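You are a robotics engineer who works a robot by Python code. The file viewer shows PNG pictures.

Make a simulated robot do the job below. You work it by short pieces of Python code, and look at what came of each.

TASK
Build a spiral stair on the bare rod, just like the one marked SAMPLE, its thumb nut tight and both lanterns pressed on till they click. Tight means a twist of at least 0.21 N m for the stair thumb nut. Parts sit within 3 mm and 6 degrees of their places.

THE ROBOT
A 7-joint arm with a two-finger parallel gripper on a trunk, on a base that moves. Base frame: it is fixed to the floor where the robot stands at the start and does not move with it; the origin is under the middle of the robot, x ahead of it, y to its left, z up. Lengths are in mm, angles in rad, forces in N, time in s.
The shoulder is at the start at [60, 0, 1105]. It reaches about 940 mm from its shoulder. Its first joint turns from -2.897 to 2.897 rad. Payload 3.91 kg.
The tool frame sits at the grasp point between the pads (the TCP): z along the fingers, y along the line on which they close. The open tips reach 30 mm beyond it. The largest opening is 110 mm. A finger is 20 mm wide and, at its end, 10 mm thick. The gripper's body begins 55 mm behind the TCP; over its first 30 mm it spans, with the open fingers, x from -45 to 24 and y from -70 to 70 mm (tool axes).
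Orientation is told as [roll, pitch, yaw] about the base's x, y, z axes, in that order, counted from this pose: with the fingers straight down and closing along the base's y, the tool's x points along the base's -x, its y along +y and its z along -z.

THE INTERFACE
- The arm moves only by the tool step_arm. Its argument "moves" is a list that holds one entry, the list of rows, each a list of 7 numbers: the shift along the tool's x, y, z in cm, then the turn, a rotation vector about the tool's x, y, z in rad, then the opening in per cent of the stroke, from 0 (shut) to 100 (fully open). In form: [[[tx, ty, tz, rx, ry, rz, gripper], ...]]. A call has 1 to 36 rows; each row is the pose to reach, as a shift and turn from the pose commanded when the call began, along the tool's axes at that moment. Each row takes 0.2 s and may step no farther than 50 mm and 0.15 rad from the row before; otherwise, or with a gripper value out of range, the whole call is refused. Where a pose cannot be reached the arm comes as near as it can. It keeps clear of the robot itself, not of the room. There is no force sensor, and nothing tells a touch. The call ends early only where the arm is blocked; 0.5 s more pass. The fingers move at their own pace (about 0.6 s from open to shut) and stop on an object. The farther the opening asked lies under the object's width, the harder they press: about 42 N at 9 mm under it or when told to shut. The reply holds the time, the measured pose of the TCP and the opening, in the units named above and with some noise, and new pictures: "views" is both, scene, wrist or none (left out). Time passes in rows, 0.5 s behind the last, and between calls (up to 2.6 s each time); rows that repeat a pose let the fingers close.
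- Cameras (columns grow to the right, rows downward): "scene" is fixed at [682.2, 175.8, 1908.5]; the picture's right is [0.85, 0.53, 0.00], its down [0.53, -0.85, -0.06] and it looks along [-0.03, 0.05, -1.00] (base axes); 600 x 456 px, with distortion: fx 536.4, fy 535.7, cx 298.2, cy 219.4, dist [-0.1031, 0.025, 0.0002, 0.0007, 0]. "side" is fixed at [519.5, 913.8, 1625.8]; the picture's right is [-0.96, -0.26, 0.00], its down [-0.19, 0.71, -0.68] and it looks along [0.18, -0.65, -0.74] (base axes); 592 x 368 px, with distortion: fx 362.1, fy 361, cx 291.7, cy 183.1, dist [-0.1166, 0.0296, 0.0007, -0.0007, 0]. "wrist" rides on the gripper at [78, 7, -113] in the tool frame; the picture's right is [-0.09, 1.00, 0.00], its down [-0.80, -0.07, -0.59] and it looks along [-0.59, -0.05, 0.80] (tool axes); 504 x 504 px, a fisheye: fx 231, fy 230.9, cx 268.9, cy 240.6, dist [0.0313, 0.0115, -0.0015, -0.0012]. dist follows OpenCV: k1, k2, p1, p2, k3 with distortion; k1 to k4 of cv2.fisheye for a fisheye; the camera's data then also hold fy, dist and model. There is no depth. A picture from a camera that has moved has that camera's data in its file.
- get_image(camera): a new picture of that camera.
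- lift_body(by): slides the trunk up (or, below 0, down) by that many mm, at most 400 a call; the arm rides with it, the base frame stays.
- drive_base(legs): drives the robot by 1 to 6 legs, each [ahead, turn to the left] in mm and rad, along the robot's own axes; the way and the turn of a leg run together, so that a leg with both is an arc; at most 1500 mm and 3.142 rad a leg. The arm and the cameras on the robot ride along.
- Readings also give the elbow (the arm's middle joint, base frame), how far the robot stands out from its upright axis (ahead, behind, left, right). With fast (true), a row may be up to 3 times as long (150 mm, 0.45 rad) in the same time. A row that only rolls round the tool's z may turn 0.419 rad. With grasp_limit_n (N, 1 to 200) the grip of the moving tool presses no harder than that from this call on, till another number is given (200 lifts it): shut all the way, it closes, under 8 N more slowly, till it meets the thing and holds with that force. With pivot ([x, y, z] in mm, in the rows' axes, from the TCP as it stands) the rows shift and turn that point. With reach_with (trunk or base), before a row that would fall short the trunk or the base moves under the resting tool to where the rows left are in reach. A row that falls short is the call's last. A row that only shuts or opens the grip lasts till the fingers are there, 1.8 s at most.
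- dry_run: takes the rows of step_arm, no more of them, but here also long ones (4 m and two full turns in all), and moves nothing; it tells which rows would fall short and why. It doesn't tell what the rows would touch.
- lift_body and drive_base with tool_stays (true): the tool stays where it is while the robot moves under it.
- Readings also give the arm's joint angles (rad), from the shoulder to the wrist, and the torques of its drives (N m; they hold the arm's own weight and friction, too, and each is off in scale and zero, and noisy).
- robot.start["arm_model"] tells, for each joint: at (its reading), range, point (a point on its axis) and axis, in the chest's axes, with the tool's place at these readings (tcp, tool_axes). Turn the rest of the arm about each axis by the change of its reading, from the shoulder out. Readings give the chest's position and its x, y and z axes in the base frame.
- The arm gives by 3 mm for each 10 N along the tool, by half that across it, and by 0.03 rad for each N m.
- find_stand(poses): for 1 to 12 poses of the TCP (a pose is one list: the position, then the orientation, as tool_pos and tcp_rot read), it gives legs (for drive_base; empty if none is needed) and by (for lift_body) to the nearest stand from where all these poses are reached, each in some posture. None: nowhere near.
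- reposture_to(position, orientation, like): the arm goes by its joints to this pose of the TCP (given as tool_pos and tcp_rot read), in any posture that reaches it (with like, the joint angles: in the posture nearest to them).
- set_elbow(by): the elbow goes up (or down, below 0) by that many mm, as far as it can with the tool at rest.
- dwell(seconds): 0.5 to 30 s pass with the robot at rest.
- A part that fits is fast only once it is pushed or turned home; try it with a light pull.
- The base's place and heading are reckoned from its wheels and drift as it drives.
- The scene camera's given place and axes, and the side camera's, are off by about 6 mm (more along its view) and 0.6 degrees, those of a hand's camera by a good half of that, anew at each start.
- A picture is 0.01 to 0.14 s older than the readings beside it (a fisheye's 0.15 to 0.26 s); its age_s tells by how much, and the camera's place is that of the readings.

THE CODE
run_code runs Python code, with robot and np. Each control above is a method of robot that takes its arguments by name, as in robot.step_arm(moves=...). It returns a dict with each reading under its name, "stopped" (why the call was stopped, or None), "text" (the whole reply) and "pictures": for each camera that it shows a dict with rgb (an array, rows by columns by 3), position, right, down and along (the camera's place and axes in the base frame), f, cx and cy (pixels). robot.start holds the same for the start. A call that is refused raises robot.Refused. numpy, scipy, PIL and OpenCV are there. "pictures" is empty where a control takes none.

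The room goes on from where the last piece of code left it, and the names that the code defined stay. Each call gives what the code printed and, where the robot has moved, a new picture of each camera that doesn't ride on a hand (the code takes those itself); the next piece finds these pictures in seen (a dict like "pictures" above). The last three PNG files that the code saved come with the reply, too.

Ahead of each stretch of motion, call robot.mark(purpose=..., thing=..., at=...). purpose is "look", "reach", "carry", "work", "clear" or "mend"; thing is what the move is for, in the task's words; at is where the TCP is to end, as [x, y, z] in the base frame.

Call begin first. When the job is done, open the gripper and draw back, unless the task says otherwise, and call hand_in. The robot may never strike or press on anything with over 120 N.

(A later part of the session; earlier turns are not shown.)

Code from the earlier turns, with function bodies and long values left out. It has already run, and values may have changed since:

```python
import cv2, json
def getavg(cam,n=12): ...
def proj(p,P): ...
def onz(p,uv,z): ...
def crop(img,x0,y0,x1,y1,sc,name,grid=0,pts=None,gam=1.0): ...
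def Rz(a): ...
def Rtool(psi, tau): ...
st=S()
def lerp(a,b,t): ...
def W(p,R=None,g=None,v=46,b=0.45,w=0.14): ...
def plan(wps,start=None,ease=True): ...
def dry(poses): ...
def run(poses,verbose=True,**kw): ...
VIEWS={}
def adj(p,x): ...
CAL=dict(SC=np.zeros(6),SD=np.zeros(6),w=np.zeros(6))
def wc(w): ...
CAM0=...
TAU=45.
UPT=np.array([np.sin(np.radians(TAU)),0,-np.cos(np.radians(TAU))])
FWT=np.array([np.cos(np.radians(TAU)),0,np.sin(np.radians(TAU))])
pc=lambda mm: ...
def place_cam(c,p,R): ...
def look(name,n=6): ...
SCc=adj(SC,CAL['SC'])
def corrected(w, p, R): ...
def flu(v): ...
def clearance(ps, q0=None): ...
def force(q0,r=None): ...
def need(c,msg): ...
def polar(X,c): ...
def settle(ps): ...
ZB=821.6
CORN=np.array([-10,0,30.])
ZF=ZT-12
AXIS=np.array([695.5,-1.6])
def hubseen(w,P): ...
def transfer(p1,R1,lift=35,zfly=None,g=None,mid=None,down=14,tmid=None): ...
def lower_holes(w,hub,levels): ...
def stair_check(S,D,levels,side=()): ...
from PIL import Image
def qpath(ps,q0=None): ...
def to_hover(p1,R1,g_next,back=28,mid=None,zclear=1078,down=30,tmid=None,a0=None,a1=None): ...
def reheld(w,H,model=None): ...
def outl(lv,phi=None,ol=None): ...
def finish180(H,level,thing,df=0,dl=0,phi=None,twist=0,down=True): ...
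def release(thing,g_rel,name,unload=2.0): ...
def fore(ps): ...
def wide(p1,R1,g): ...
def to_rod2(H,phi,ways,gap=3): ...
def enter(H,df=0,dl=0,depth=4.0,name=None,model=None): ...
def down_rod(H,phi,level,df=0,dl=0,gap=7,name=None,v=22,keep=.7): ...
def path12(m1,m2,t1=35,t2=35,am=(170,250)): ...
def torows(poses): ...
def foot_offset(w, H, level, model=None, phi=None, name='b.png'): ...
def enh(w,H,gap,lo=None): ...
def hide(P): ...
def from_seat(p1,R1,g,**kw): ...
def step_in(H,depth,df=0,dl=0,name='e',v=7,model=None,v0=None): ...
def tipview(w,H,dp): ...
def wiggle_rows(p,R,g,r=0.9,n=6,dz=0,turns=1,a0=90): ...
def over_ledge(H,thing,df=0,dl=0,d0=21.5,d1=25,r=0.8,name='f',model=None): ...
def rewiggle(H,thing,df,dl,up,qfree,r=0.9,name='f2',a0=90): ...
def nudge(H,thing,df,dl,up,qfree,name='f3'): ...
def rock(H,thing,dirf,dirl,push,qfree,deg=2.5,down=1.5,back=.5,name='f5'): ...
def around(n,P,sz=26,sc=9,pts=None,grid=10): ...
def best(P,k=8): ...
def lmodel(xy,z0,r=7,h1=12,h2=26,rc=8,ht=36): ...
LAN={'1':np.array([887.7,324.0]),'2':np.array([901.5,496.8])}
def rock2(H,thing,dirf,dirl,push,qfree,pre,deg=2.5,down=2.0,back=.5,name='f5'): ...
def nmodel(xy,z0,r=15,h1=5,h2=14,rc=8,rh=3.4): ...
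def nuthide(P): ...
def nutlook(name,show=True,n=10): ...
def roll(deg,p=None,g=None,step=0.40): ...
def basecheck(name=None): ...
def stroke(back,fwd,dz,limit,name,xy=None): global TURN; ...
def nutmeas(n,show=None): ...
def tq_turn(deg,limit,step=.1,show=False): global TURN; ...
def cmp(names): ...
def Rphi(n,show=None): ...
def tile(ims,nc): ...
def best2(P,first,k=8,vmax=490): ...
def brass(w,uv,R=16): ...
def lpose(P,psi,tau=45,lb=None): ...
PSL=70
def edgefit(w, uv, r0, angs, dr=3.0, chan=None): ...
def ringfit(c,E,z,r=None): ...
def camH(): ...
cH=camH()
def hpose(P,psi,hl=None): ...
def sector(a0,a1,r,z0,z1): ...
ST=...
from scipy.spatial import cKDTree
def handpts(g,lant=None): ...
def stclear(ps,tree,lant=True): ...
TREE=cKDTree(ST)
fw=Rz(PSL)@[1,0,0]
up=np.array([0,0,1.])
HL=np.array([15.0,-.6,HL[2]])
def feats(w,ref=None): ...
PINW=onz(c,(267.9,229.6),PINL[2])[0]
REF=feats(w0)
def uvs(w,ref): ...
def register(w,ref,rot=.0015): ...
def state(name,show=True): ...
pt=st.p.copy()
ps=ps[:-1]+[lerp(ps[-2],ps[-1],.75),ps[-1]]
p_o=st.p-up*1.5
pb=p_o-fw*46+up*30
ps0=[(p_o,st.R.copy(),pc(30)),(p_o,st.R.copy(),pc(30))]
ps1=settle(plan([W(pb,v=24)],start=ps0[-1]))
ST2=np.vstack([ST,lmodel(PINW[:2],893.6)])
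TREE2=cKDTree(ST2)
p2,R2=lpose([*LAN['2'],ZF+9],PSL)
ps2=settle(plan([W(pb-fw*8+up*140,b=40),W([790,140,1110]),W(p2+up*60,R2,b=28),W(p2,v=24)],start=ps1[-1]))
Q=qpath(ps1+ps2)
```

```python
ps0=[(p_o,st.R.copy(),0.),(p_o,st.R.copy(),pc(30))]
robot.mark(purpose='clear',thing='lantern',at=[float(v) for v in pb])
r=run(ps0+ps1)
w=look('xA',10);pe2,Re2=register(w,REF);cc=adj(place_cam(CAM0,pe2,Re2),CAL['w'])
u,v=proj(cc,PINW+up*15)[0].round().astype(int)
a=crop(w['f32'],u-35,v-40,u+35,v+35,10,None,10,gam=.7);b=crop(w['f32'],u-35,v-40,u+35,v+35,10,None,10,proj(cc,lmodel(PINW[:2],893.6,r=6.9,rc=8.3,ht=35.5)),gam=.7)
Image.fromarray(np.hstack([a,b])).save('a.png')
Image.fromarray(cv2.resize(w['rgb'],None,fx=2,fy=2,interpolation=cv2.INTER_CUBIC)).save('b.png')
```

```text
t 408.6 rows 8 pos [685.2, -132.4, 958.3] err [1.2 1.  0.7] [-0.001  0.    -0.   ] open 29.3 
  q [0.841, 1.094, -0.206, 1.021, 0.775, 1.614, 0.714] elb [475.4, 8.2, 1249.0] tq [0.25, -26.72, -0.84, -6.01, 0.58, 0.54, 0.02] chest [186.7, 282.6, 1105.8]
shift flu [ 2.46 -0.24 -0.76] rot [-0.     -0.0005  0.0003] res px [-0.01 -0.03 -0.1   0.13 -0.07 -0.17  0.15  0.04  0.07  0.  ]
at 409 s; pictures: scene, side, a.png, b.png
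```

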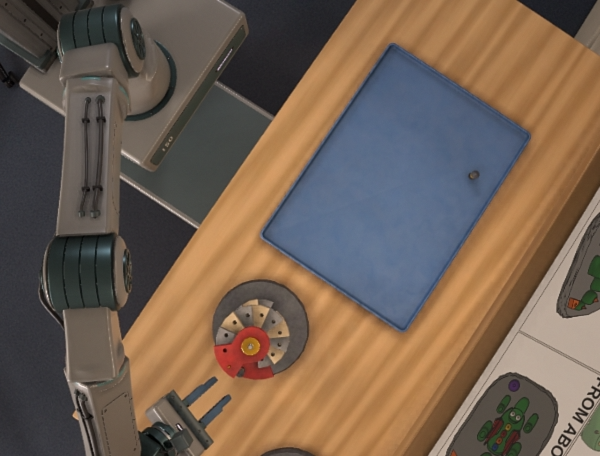

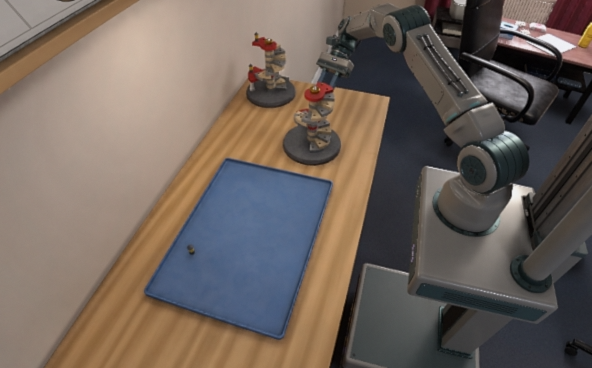

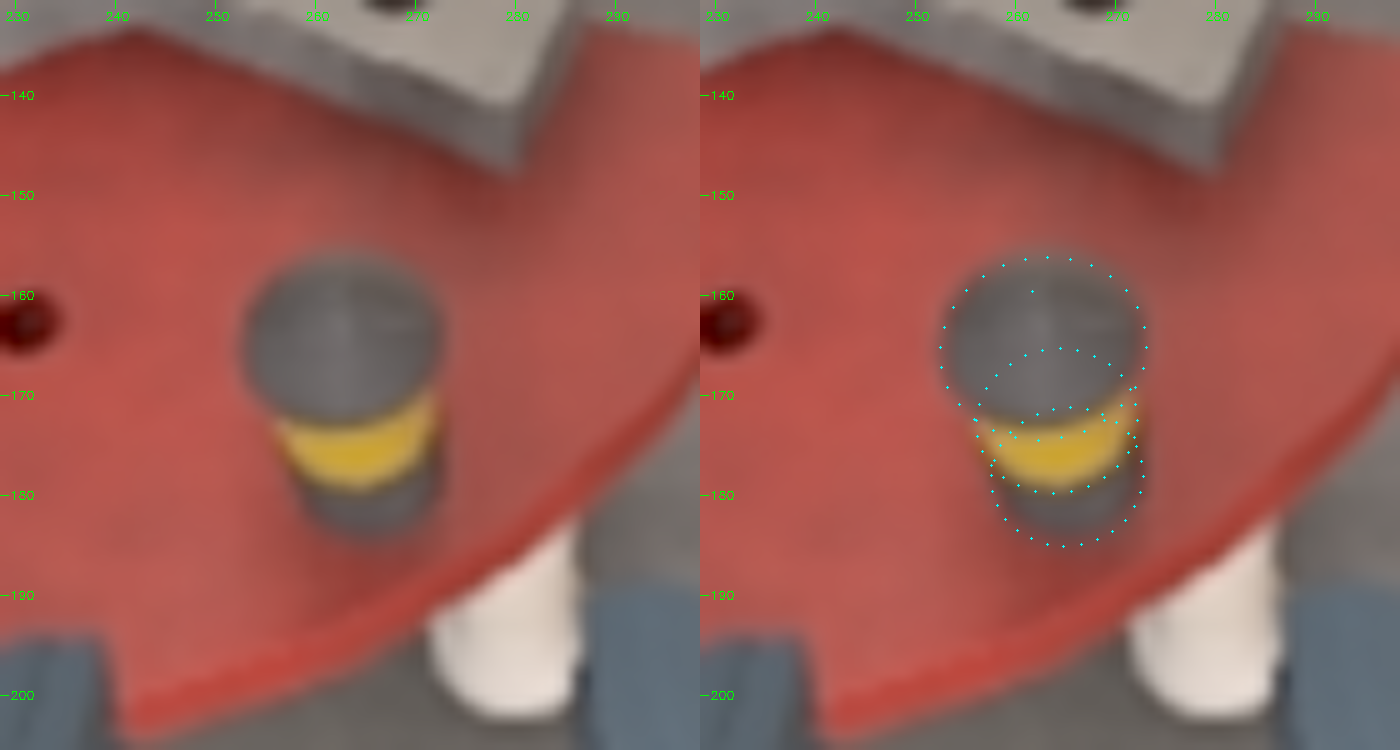

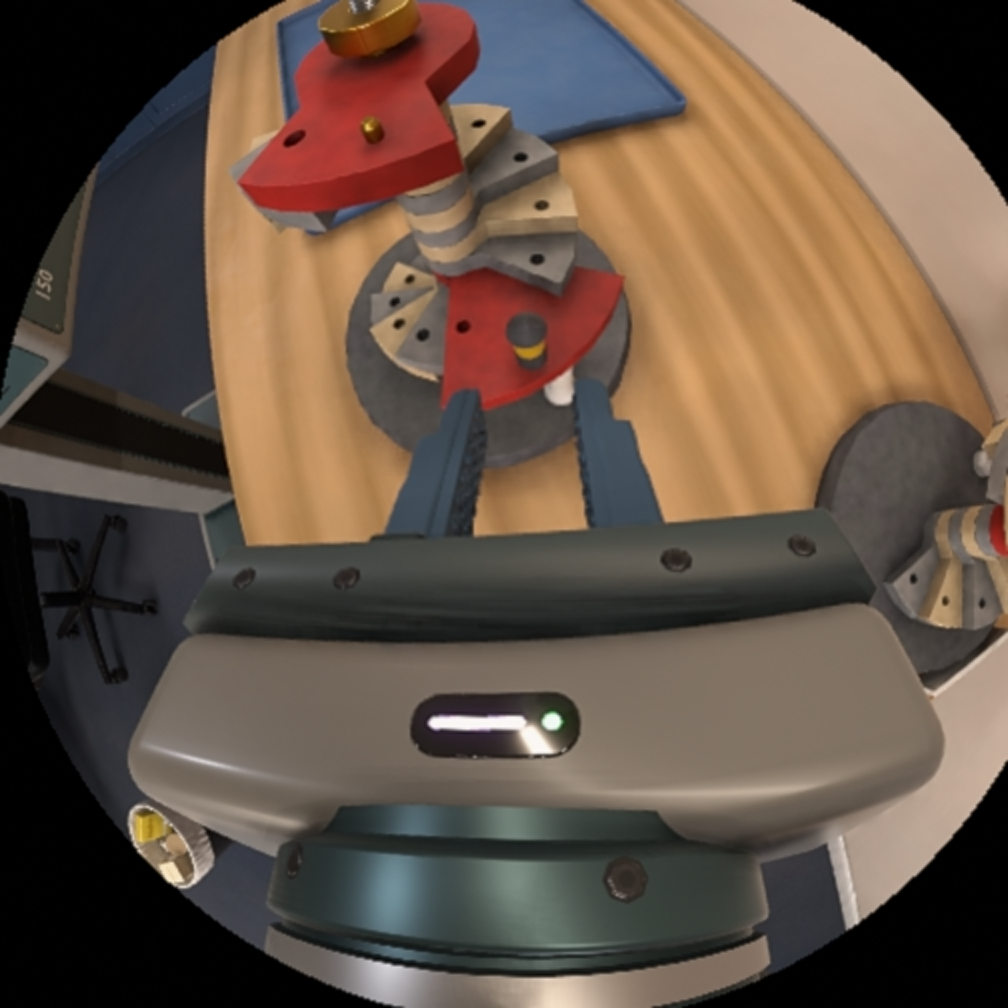

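```python
a=crop(w['f32'],145,0,235,85,8,None,10,gam=.6)
b=crop(VIEWS['p3A']['f32'],100,0,190,85,8,None,10,gam=.6)
Image.fromarray(np.hstack([a,b])).save('a.png')
PS=np.array([915,-247,1022.])
o=[]
for n,v in VIEWS.items():
    c=wc(v);d=PS-c['position'];u=proj(c,PS)[0]
    if np.hypot(u[0]-268.9,u[1]-240.6)<262 and 8<u[0]<496 and 8<u[1]<496 and (u[1]<250 or u[0]>470 or u[0]<60): o.append((round(np.linalg.norm(d)),n,round(np.degrees(np.arcsin(-d[2]/np.linalg.norm(d))))))
o=sorted(o);print(o[:24])
Image.fromarray(tile([around(n,PS,sz=24,sc=7) for _,n,_ in o[:12]],4)).save('b.png')
```

```text
[(271, 'w3', -4), (371, 'rG1', 29), (383, 'rT2', 27), (385, 'rG5', 27), (388, 'rT3', 27), (390, 'now', 21), (390, 't13N2', 21), (390, 't9N', 21), (409, 'rL', 25), (414, 'rT6', 25), (416, 'm2', 27), (814, 'w1', 10)]
at 409 s; pictures: a.png, b.png
```

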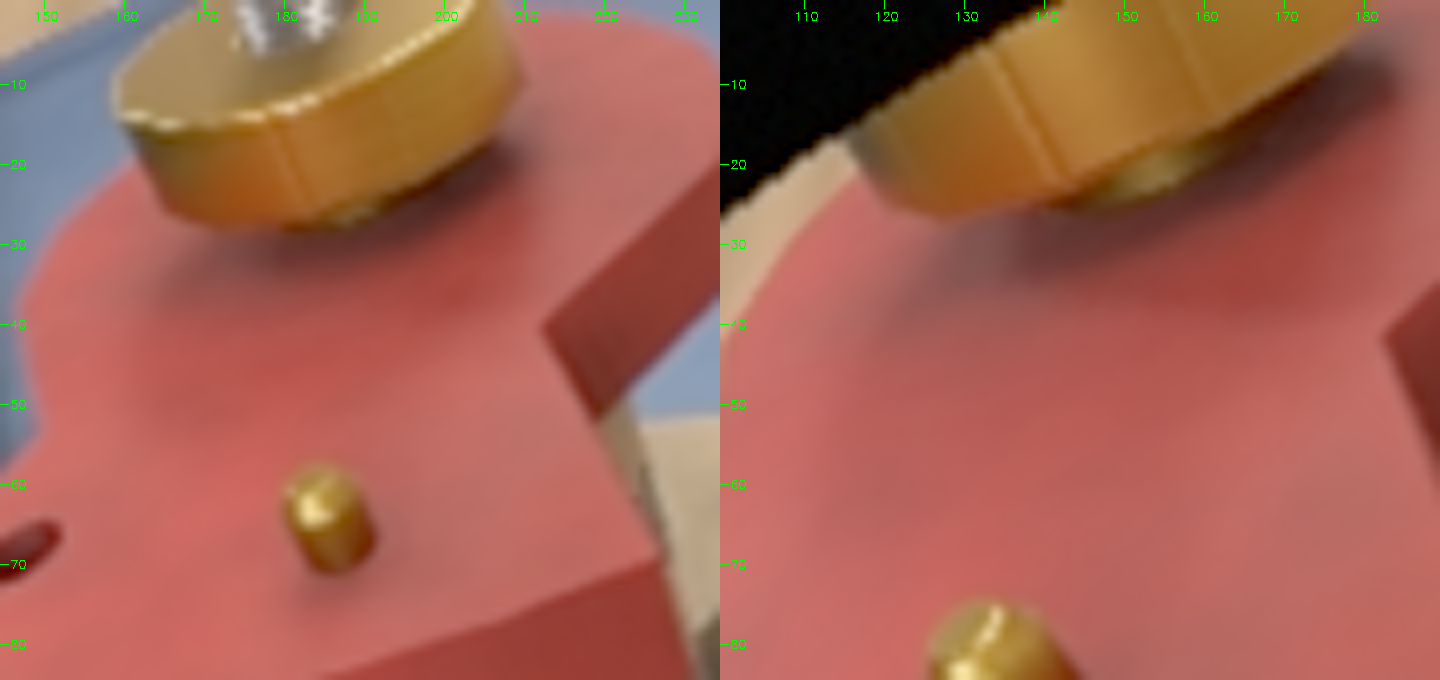

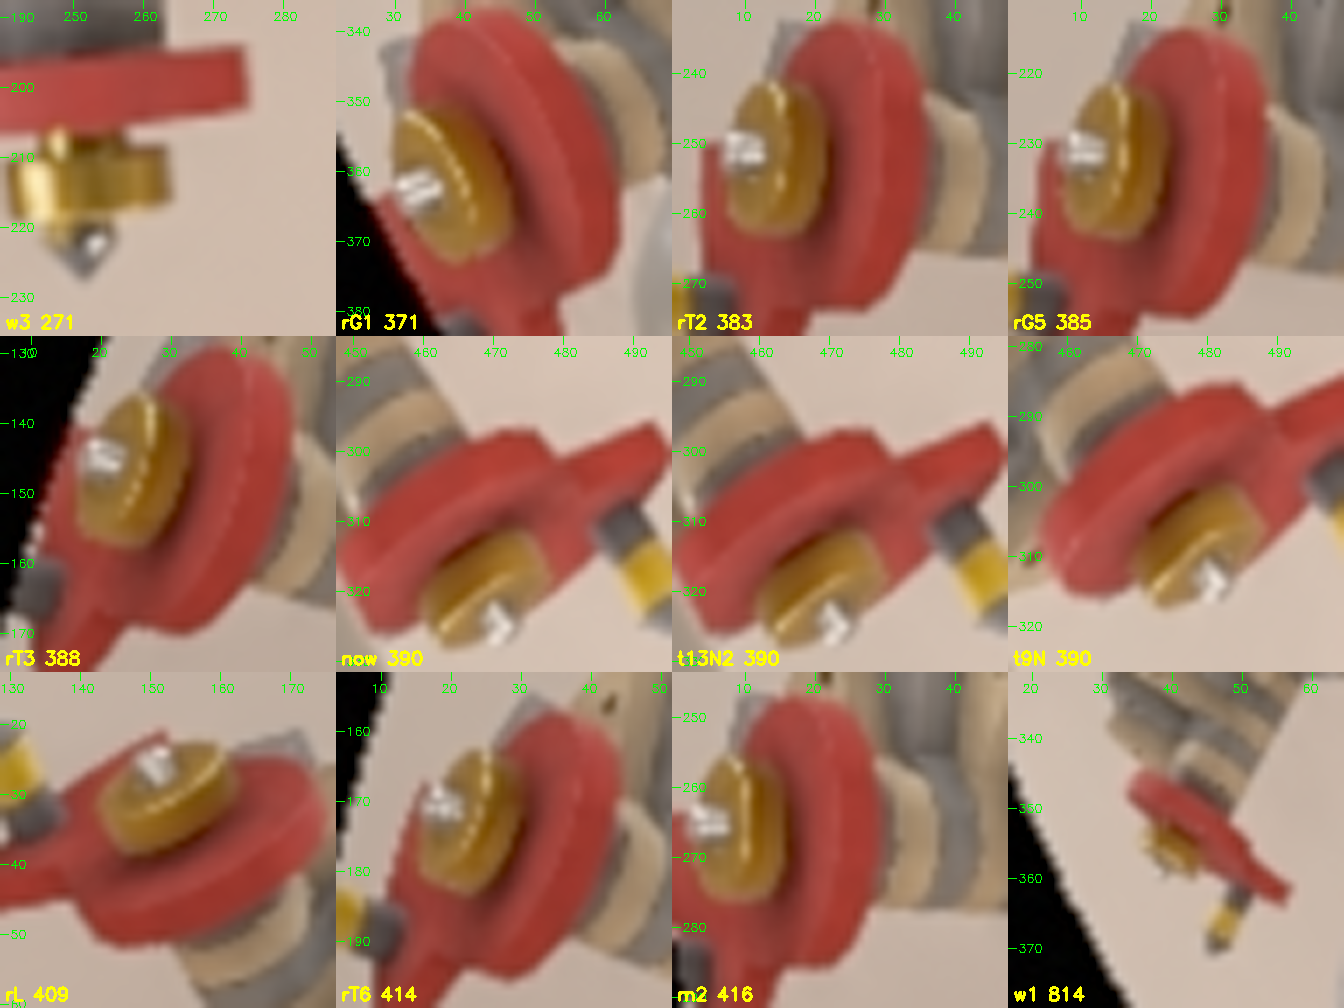

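```python
p2,R2=lpose([*LAN['2'],ZF+8],PSL);p2=p2-fw*1.5
ps2=settle(plan([W(pb-fw*8+up*150,b=40),W([790,140,1110]),W(p2+up*60,R2,b=28),W(p2,v=24)]))
print(len(ps2),stclear(ps2,TREE2,False))
robot.mark(purpose='reach',thing='lantern',at=[float(v) for v in p2])
r=run(ps2)
w=look('hB',8);c=wc(w)
S=getavg('scene',12);D=getavg('side',12)
a=around('hB',np.array([*LAN['2'],ZF+20]),sz=45,sc=9,pts=lmodel(LAN['2'],ZF),grid=10)
Image.fromarray(a).save('a.png')
u0,v0=proj(SCc,[*AXIS,950])[0].round().astype(int)
crop(S['f32'],u0-65,v0-70,u0+65,v0+60,7,'b.png',20)
print(w['devs'].round(3))
```

```text
24 [ 37.  76. 112.]
t 413.9 rows 24 pos [896.9, 483.2, 847.5] err [0.7 0.6 0.8] [-0.001  0.001  0.002] open 29.3 
  q [-0.061, 1.11, 0.103, 1.358, 1.168, 0.67, 1.04] elb [602.6, 304.9, 1239.3] tq [-0.07, -26.34, 1.17, -5.78, 0.38, 0.39, 0.1] chest [184.6, 283.0, 1105.0]
[[ 2.68   1.395  0.589  0.001 -0.001 -0.001]
 [ 0.72   0.578  0.849 -0.001  0.001  0.002]
 [ 0.557  0.287 -0.916 -0.001  0.     0.   ]
 [ 0.     0.     0.     0.     0.     0.   ]]
at 414 s; pictures: scene, side, a.png, b.png
```

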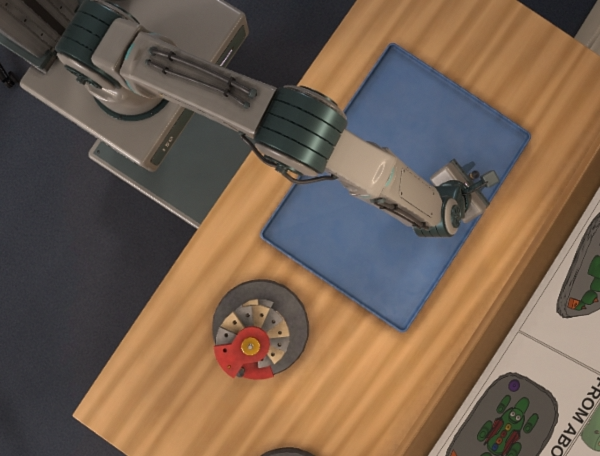

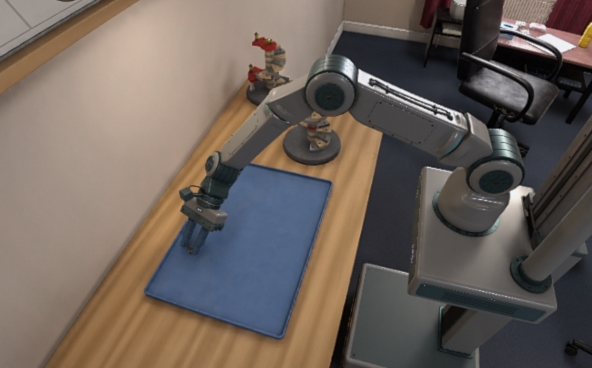

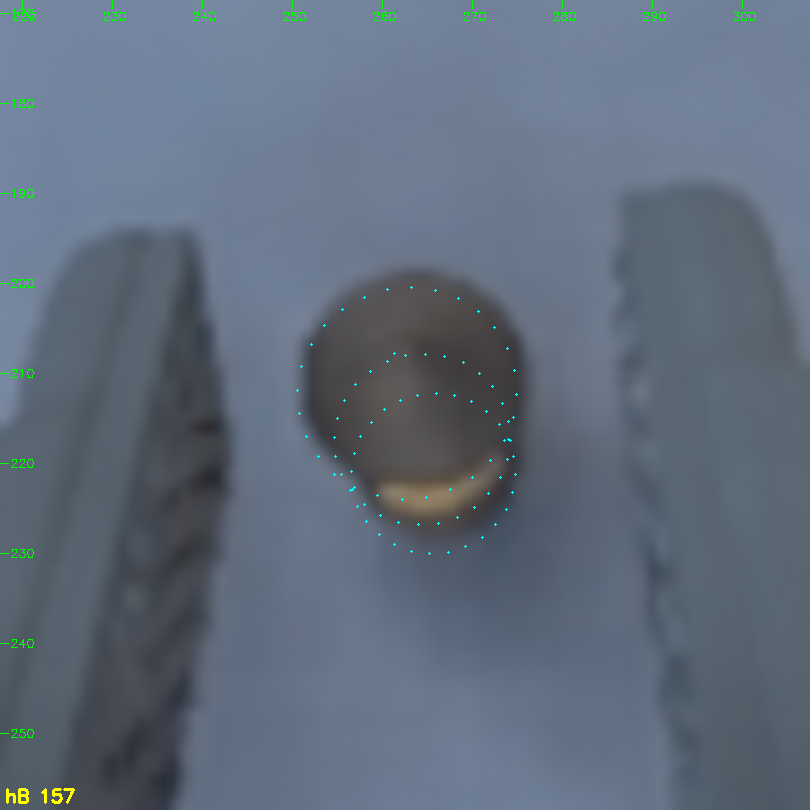

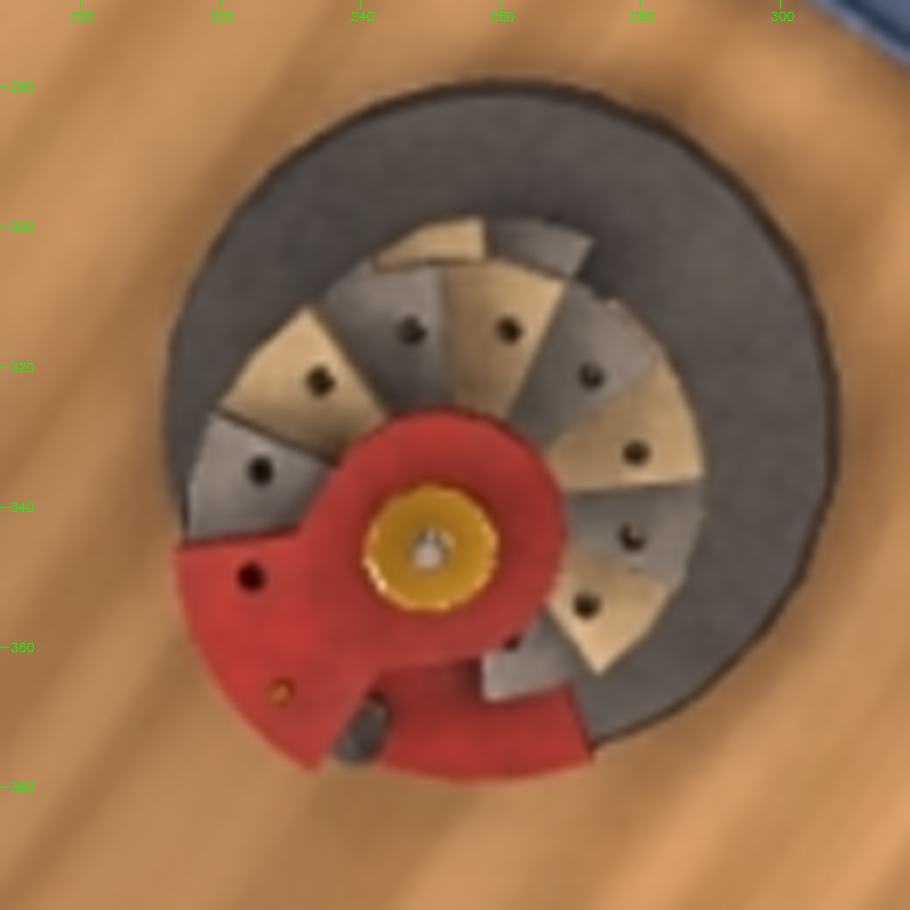

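```python
E=edgefit(w,(263.9,210.6),12.2,np.arange(140,390,8));x,e=ringfit(c,E,ZF+26);print('cap',x,e)
pe,Re=w['pose'];ft=Re.T@(np.r_[x[:2],ZF]-pe);print('foot in tool flu',flu(ft-CORN))
need(e<.3 and np.linalg.norm(x[:2]-LAN['2'])<4,'cap fit')
LAN['2']=x[:2].copy()
LB=CORN-5.0*UPT+0.3*FWT+np.array([0,.4,0])
pg,Rg=lpose([*LAN['2'],ZF],PSL);pg,Rg=corrected(w,pg,Rg);print(Rz(-PSL)@(pg-st.p))
robot.mark(purpose='reach',thing='lantern',at=[float(v) for v in pg])
ps=plan([W(pg,Rg,pc(23),v=6)],ease=False)+[(pg,Rg,0.)]
r=run(ps,grasp_limit_n=42)
w=look('gB',8);c=wc(w)
zf=ZF-w['pose'][0][2];print('floor rel TCP',zf)
a=crop(w['f32'],235,180,295,245,11,None,10,proj(cH,lmodel(HL[:2],zf,r=6.9,rc=8.4,ht=35)),gam=.7)
b=crop(VIEWS['gA']['f32'],235,180,295,245,11,None,10,proj(cH,lmodel(HL[:2],HL[2],r=6.9,rc=8.4,ht=35)),gam=.7)
Image.fromarray(np.hstack([a,b])).save('a.png')
print(w['devs'].round(3))
```

```text
cap [902.35329123 497.40351324   8.41613773] 0.12803789738428478
foot in tool flu [  0.93918741   0.03708108 -13.21330237]
[ 0.62239975  0.44544048 -8.2193913 ]
t 415.0 rows 3 pos [897.0, 483.4, 837.9] err [ 1.   0.  -0.5] [-0.001  0.001  0.002] open 15.3 
  q [-0.061, 1.127, 0.106, 1.349, 1.171, 0.663, 1.031] elb [605.8, 301.7, 1236.3] tq [0.41, -27.1, 1.05, -5.65, 0.44, 0.46, 0.07] chest [184.5, 283.1, 1105.0]
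floor rel TCP -32.64600819529937
[[ 2.993  0.833 -0.275 -0.003  0.001 -0.   ]
 [ 1.026  0.04  -0.532 -0.001  0.001  0.002]
 [ 0.931  0.226 -0.965 -0.003  0.     0.001]
 [ 0.     0.     0.     0.     0.     0.   ]]
at 415 s; pictures: scene, side, a.png
```

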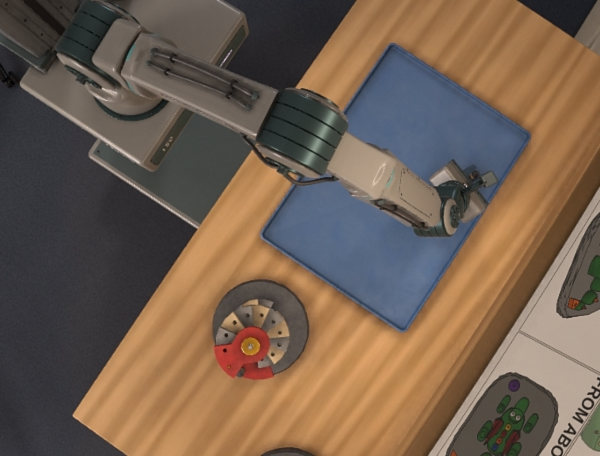

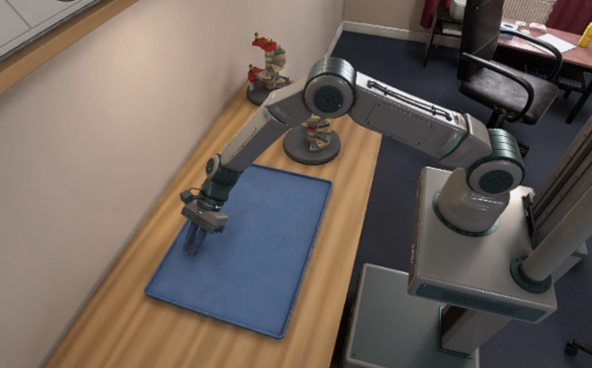

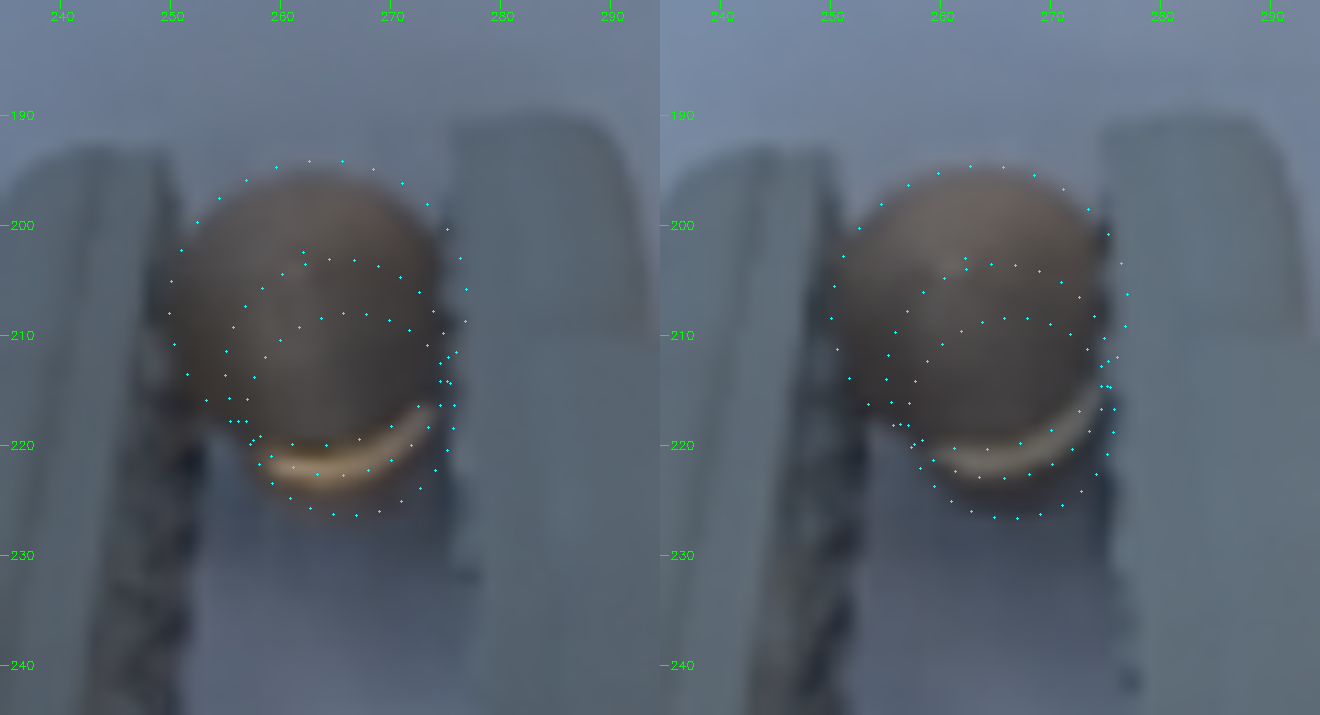

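```python
HLA=HL.copy();HL=np.array([14.3,-.1,zf])
PINR=np.array([683.3,-51.6,ZB+192]);print(PINR)
ph,Rh=hpose(PINR+up*42,PSL);ph=ph-np.array([1.2,1.0,.5])
ps=settle(plan([W(st.p+[0,0,55],b=25,v=40),W([770,130,1125]),W(ph+up*32,b=20),W(ph,Rh,v=18)]))
cl=stclear(ps,TREE2);print(len(ps),cl,clearance(ps));txt=dry(ps);print(txt)
for p,R,g in ps: print((p+Rz(PSL)@HL).round(0),end=' ')
need(cl.min()>20 and 'every row' in txt,'path')
robot.mark(purpose='carry',thing='lantern',at=[float(v) for v in ph-up*32])
r=run(ps)
w=look('rB',10);c=wc(w)
Image.fromarray(cv2.resize(w['rgb'],None,fx=2,fy=2,interpolation=cv2.INTER_CUBIC)).save('a.png')
crop(w['f32'],225,180,305,260,11,'b.png',10,proj(c,[PINR,PINR+up*7]),gam=.7)
print(w['devs'].round(3))
```

```text
[ 683.3  -51.6 1013.6]
20 [ 38.  91. 175.  34.] ('forearm 201 body 95 fingers 55 ikerr 0.0', array([0.96, 0.75, 0.12, 1.29, 0.58, 1.55, 0.91]))
every row is in reach
[901. 497. 830.] [897. 484. 868.] [884. 448. 893.] [871. 412. 917.] [858. 375. 941.] [844. 338. 965.] [831. 302. 989.] [ 818.  264. 1012.] [ 804.  227. 1034.] [ 789.  188. 1054.] [ 774.  149. 1071.] [ 757.  108. 1084.] [ 738.   67. 1090.] [ 719.   25. 1089.] [ 699.  -16. 1088.] [ 684.  -49. 1082.] [ 682.  -53. 1064.] [ 682.  -53. 1059.] [ 682.  -53. 1056.] [ 682.  -53. 1055.] t 419.1 rows 20 pos [678.0, -64.9, 1089.3] err [0.9 1.1 1.6] [-0.001  0.001  0.002] open 15.3 
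  q [0.757, 0.757, -0.216, 1.292, 0.761, 1.642, 0.791] elb [445.2, 73.2, 1354.7] tq [-0.28, -23.82, -1.1, -6.44, 0.59, 0.51, 0.06] chest [184.5, 282.9, 1105.4]
[[ 1.742  0.385  0.278 -0.    -0.001  0.   ]
 [ 0.885  1.103  1.554 -0.001  0.001  0.002]
 [ 0.227  1.509  1.249 -0.001 -0.     0.   ]
 [ 0.     0.     0.     0.     0.     0.   ]]
at 419 s; pictures: scene, side, a.png, b.png
```

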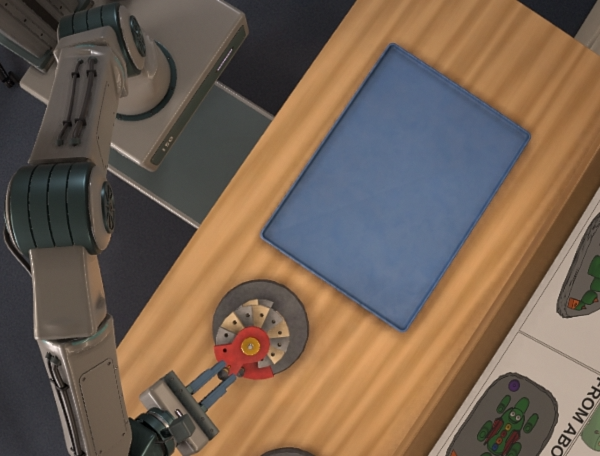

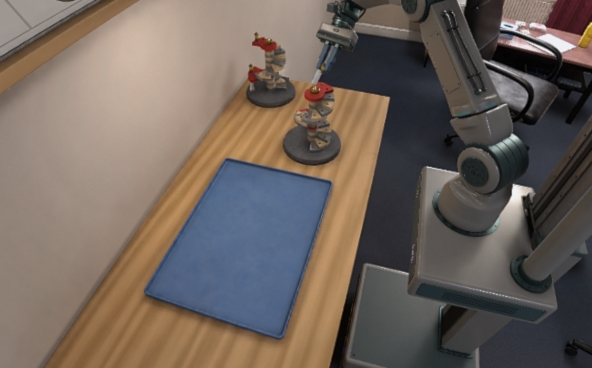

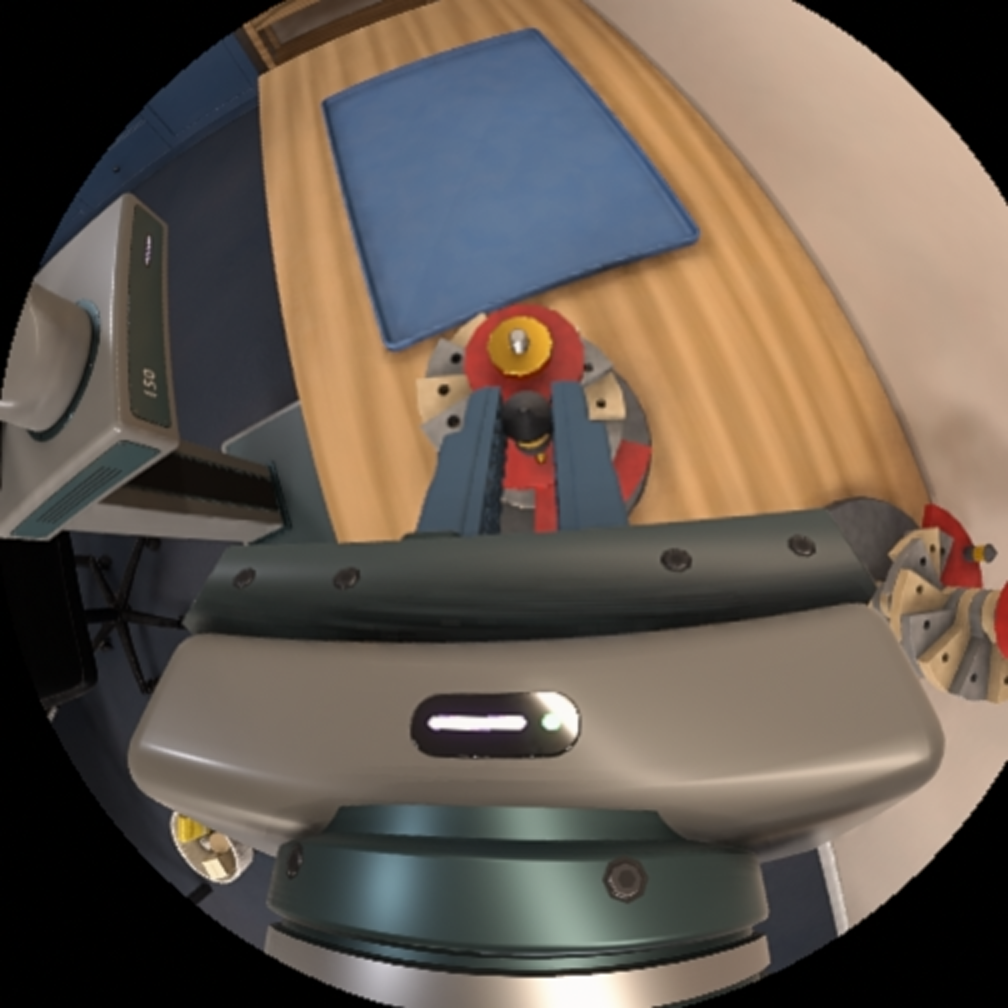

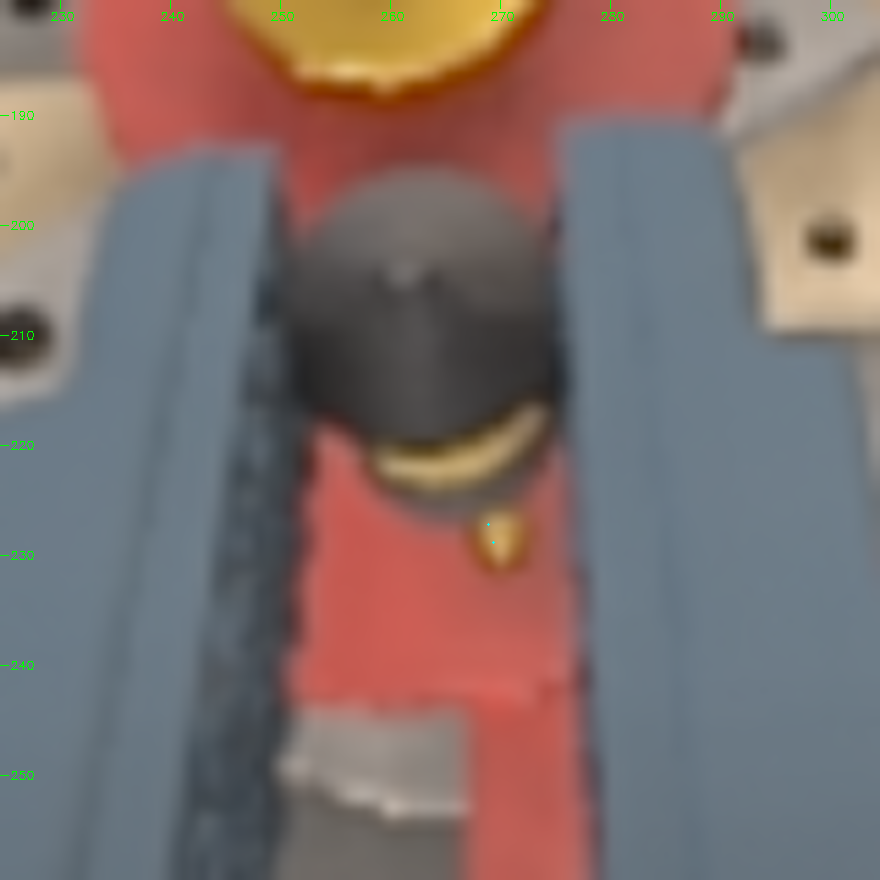

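```python
pe,Re=w['pose'];zp=PINR[2]-pe[2];print('plate rel TCP',zp,'foot',HL)
I=w['f32'];m=(I[...,1]-I[...,2])/(I.sum(2)+30)
print(np.arange(264,277));print((m[223:235,264:277]*100).round().astype(int))
E=edgefit(w,(263.0,207.6),12.6,np.r_[np.arange(215,310,6),128,132],dr=2.5);print('cap',ringfit(cH,E,HL[2]+26),ringfit(cH,E,HL[2]+26,8.4))
E2=edgefit(w,(265.3,217.8),9.2,np.r_[14,20,26,32,38,44,88,94,100,106,112,118,124,130,136,142,148],dr=1.6);print('foot',ringfit(cH,E2,HL[2]),ringfit(cH,E2,HL[2],6.9))
crop(w['f32'],240,188,290,238,16,'b.png',10,np.r_[E,E2],gam=.7)
for uv in ((269.9,228.9),): print('pin base',onz(cH,uv,zp)[0],onz(c,uv,PINR[2])[0])
crop(w['f32'],195,140,330,260,7,'a.png',10,gam=.7)
```

```text
plate rel TCP -74.908659234021 foot [ 14.3        -0.1       -32.6460082]
[264 265 266 267 268 269 270 271 272 273 274 275 276]
[[13 14 14 13 12 10  7  4  2  2  2  0 -2]
 [10 11  9  8  7  5  4  3  2  2  2  1 -1]
 [ 5  4  4  3  4  5  6  6  4  3  2  1 -1]
 [ 1  1  2  3  7 10 12 11  8  5  3  1 -1]
 [ 1  1  2  6 11 13 14 15 12  7  3  1 -2]
 [ 2  2  3  8 15 16 17 18 15  9  4  1 -2]
 [ 2  2  3  8 15 17 16 18 16  8  3  1 -2]
 [ 3  3  3  6 13 17 14 17 13  6  3  1 -1]
 [ 3  3  3  4  8 13 12 12  8  4  3  1  0]
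 [ 3  3  3  3  4  6  7  6  4  3  3  2  0]
 [ 3  3  3  3  3  3  3  3  3  2  2  2  1]
 [ 3  3  3  3  3  2  3  2  2  2  2  2  1]]
cap (array([14.53306036, -0.18712769,  8.33958025]), np.float64(0.2589160234497629)) (array([14.47915217, -0.2422457 ,  7.        ]), np.float64(0.26409374586717427))
foot (array([13.84250895, -0.149766  ,  6.46663433]), np.float64(0.3625787738033715)) (array([14.40437919, -0.07123339,  7.        ]), np.float64(0.4136630109383175))
pin base [ 14.55752459  -0.87970757 -74.90865923] [ 683.68980463  -51.94957614 1013.6       ]
at 419 s; pictures: b.png, a.png
```

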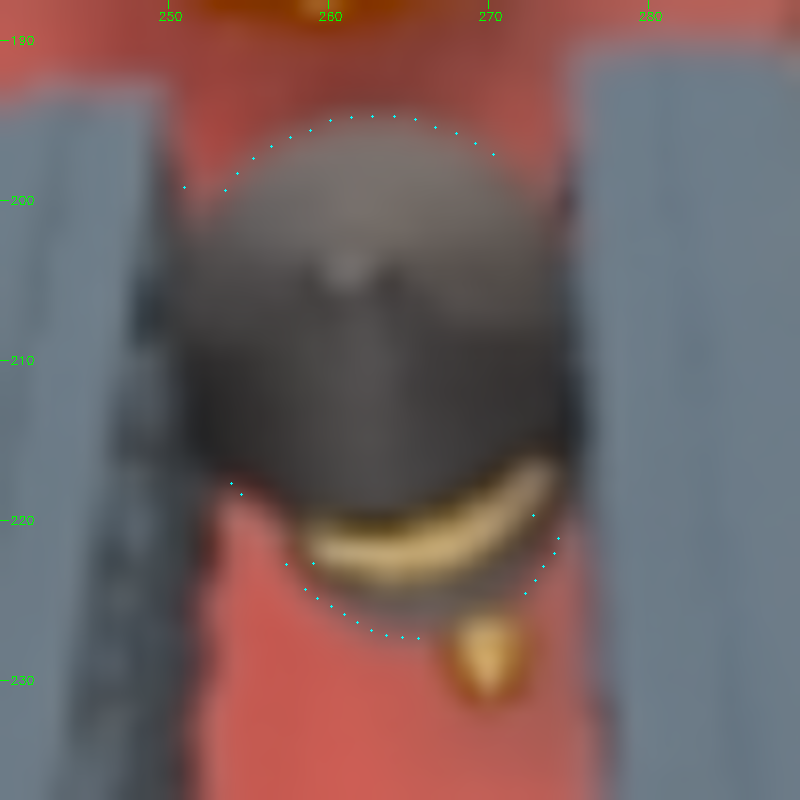

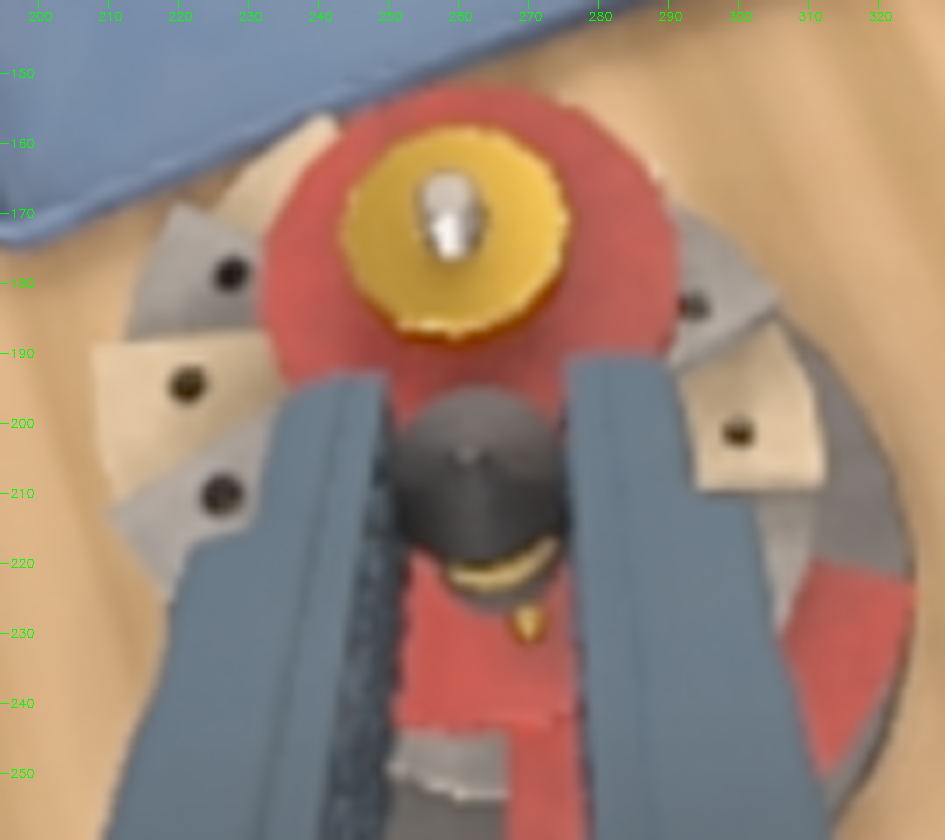

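```python
HL=np.array([14.4,-.15,HL[2]])
FE={'h13':((227.5,178.7),977.6,2.7),'h14':((221.3,194.5),989.6,2.8),'h15':((226.2,210.2),1001.6,3.0),'h8':((300,201.4),917.6,2.2)}
w0=w;REF=feats(w);print({k:polar(v,AXIS) for k,v in REF.items()})
PINW=onz(c,(269.9,228.9),PINR[2])[0]
pt,Rt=hpose(PINW+up*10.5+Rz(PSL)@[.1,-.2,0],PSL);pt,Rt=corrected(w,pt,Rt);print(Rz(-PSL)@(pt-st.p))
robot.mark(purpose='carry',thing='lantern',at=[float(v) for v in pt])
ps=settle(plan([W(pt+up*14,v=16,b=4),W(pt,Rt,v=12)]))
r=run(ps)
q0=np.array(st.last['joint torques'])
w=state('eB',False)
cc=adj(place_cam(CAM0,*w['reg']),CAL['w'])
crop(w['f32'],185,120,335,265,6,'a.png',20,proj(cc,np.array(list(REF.values()))),gam=.7)
```

```text
{'h13': (np.float64(44.26), np.float64(135.15)), 'h14': (np.float64(44.84), np.float64(165.98)), 'h15': (np.float64(45.31), np.float64(196.09)), 'h8': (np.float64(45.73), np.float64(343.62))}
[  0.21274562  -0.93336684 -31.76265104]
t 420.3 rows 5 pos [678.7, -65.4, 1057.2] err [0.6 0.7 1.2] [-0.001  0.001  0.002] open 15.3 
  q [0.757, 0.798, -0.211, 1.312, 0.764, 1.595, 0.754] elb [453.6, 67.8, 1342.9] tq [0.17, -23.32, -0.98, -6.19, 0.59, 0.53, 0.04] chest [184.5, 282.9, 1105.4]
shift flu [0.59 0.06 0.09] rot [-0.0001  0.0001 -0.0002] res px [ 0.04  0.05 -0.04 -0.06 -0.   -0.03  0.    0.05]
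foot-pin (if no slip) [ 0.71 -0.52 10.69] pose-cmd [ 0.99 -0.87  0.88] F flu [0. 0. 0.]
at 420 s; pictures: scene, side, a.png
```

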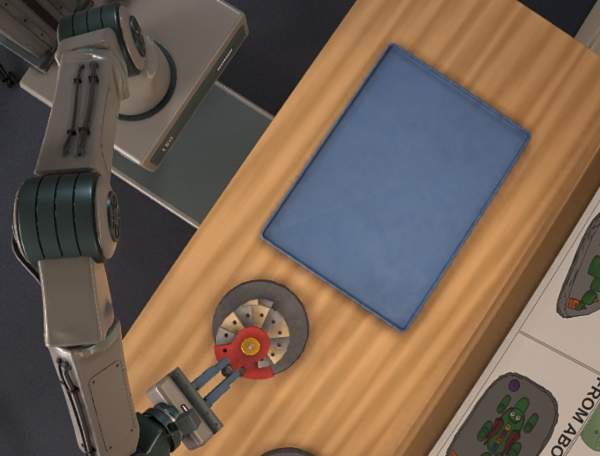

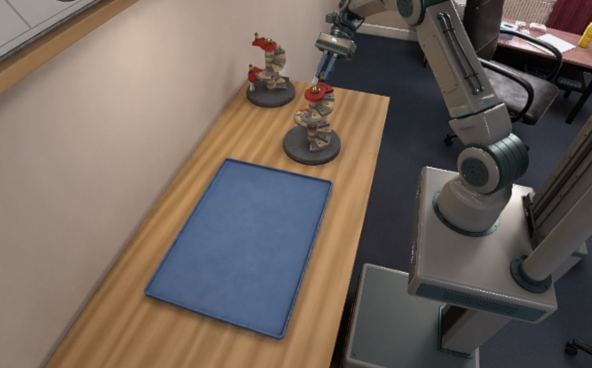

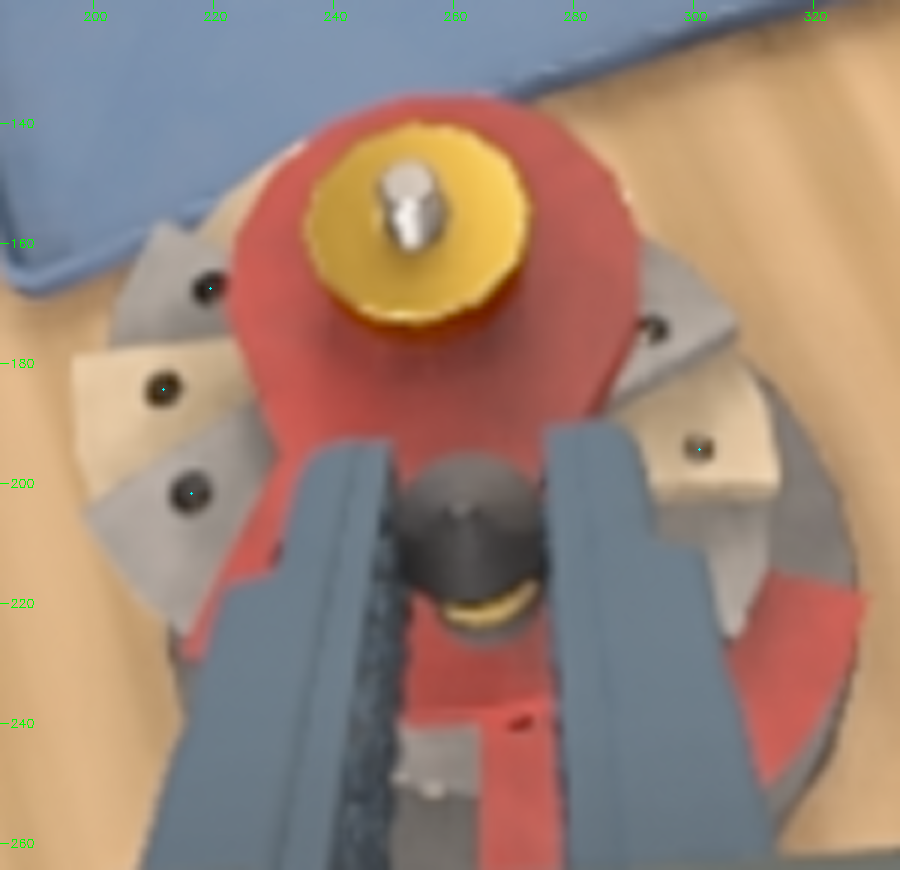

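```python
def state(name,show=True,ref='eB'):
    w=look(name,10);pe2,Re2=register(w,REF);w['reg']=(pe2,Re2)
    foot=pe2+Re2@(Rtool(0,TAU).T@HL);w['foot']=Rz(-PSL)@(foot-PINW);w['F']=Rz(-PSL)@force(q0)
    print('foot-pin (if no slip)',w['foot'].round(2),'pose-cmd',(Rz(-PSL)@(w['pose'][0]-st.p)).round(2),'F flu',w['F'].round(1),'cmd z',st.p[2].round(1))
    pts=proj(cH,lmodel(HL[:2],HL[2],r=6.9,rc=8.4,ht=35))
    if show: Image.fromarray(np.hstack([crop(v['f32'],235,185,295,255,10,None,10,pts,gam=.7) for v in (VIEWS[ref],w)])).save('a.png')
    return w
pt=st.p+Rz(PSL)@[-.4,.3,-11.5]
robot.mark(purpose='work',thing='lantern',at=[float(v) for v in pt-up*8])
ps=settle(plan([W(st.p+Rz(PSL)@[-.4,.3,-2.5],v=3,b=1),W(pt,v=4)],ease=False))
r=run(ps);w=state('dB')
```

```text
t 421.6 rows 5 pos [678.6, -66.3, 1045.6] err [1.  0.1 1.1] [-0.001 -0.003  0.001] open 15.3 
  q [0.759, 0.81, -0.209, 1.325, 0.768, 1.574, 0.735] elb [453.5, 66.0, 1338.8] tq [1.62, -21.99, -1.83, -5.15, -0.1, 0.23, 0.11] chest [184.4, 283.1, 1105.5]
shift flu [ 1.22  0.27 -0.58] rot [-0.0004  0.0005 -0.0007] res px [ 0.23 -0.15 -0.14  0.11 -0.02 -0.15 -0.08  0.23]
foot-pin (if no slip) [ 0.33 -0.11 -1.77] pose-cmd [ 0.41 -0.9   0.6 ] F flu [ 1.7 -1.6  2.8] cmd z 1044.5
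at 422 s; pictures: scene, side, a.png
```

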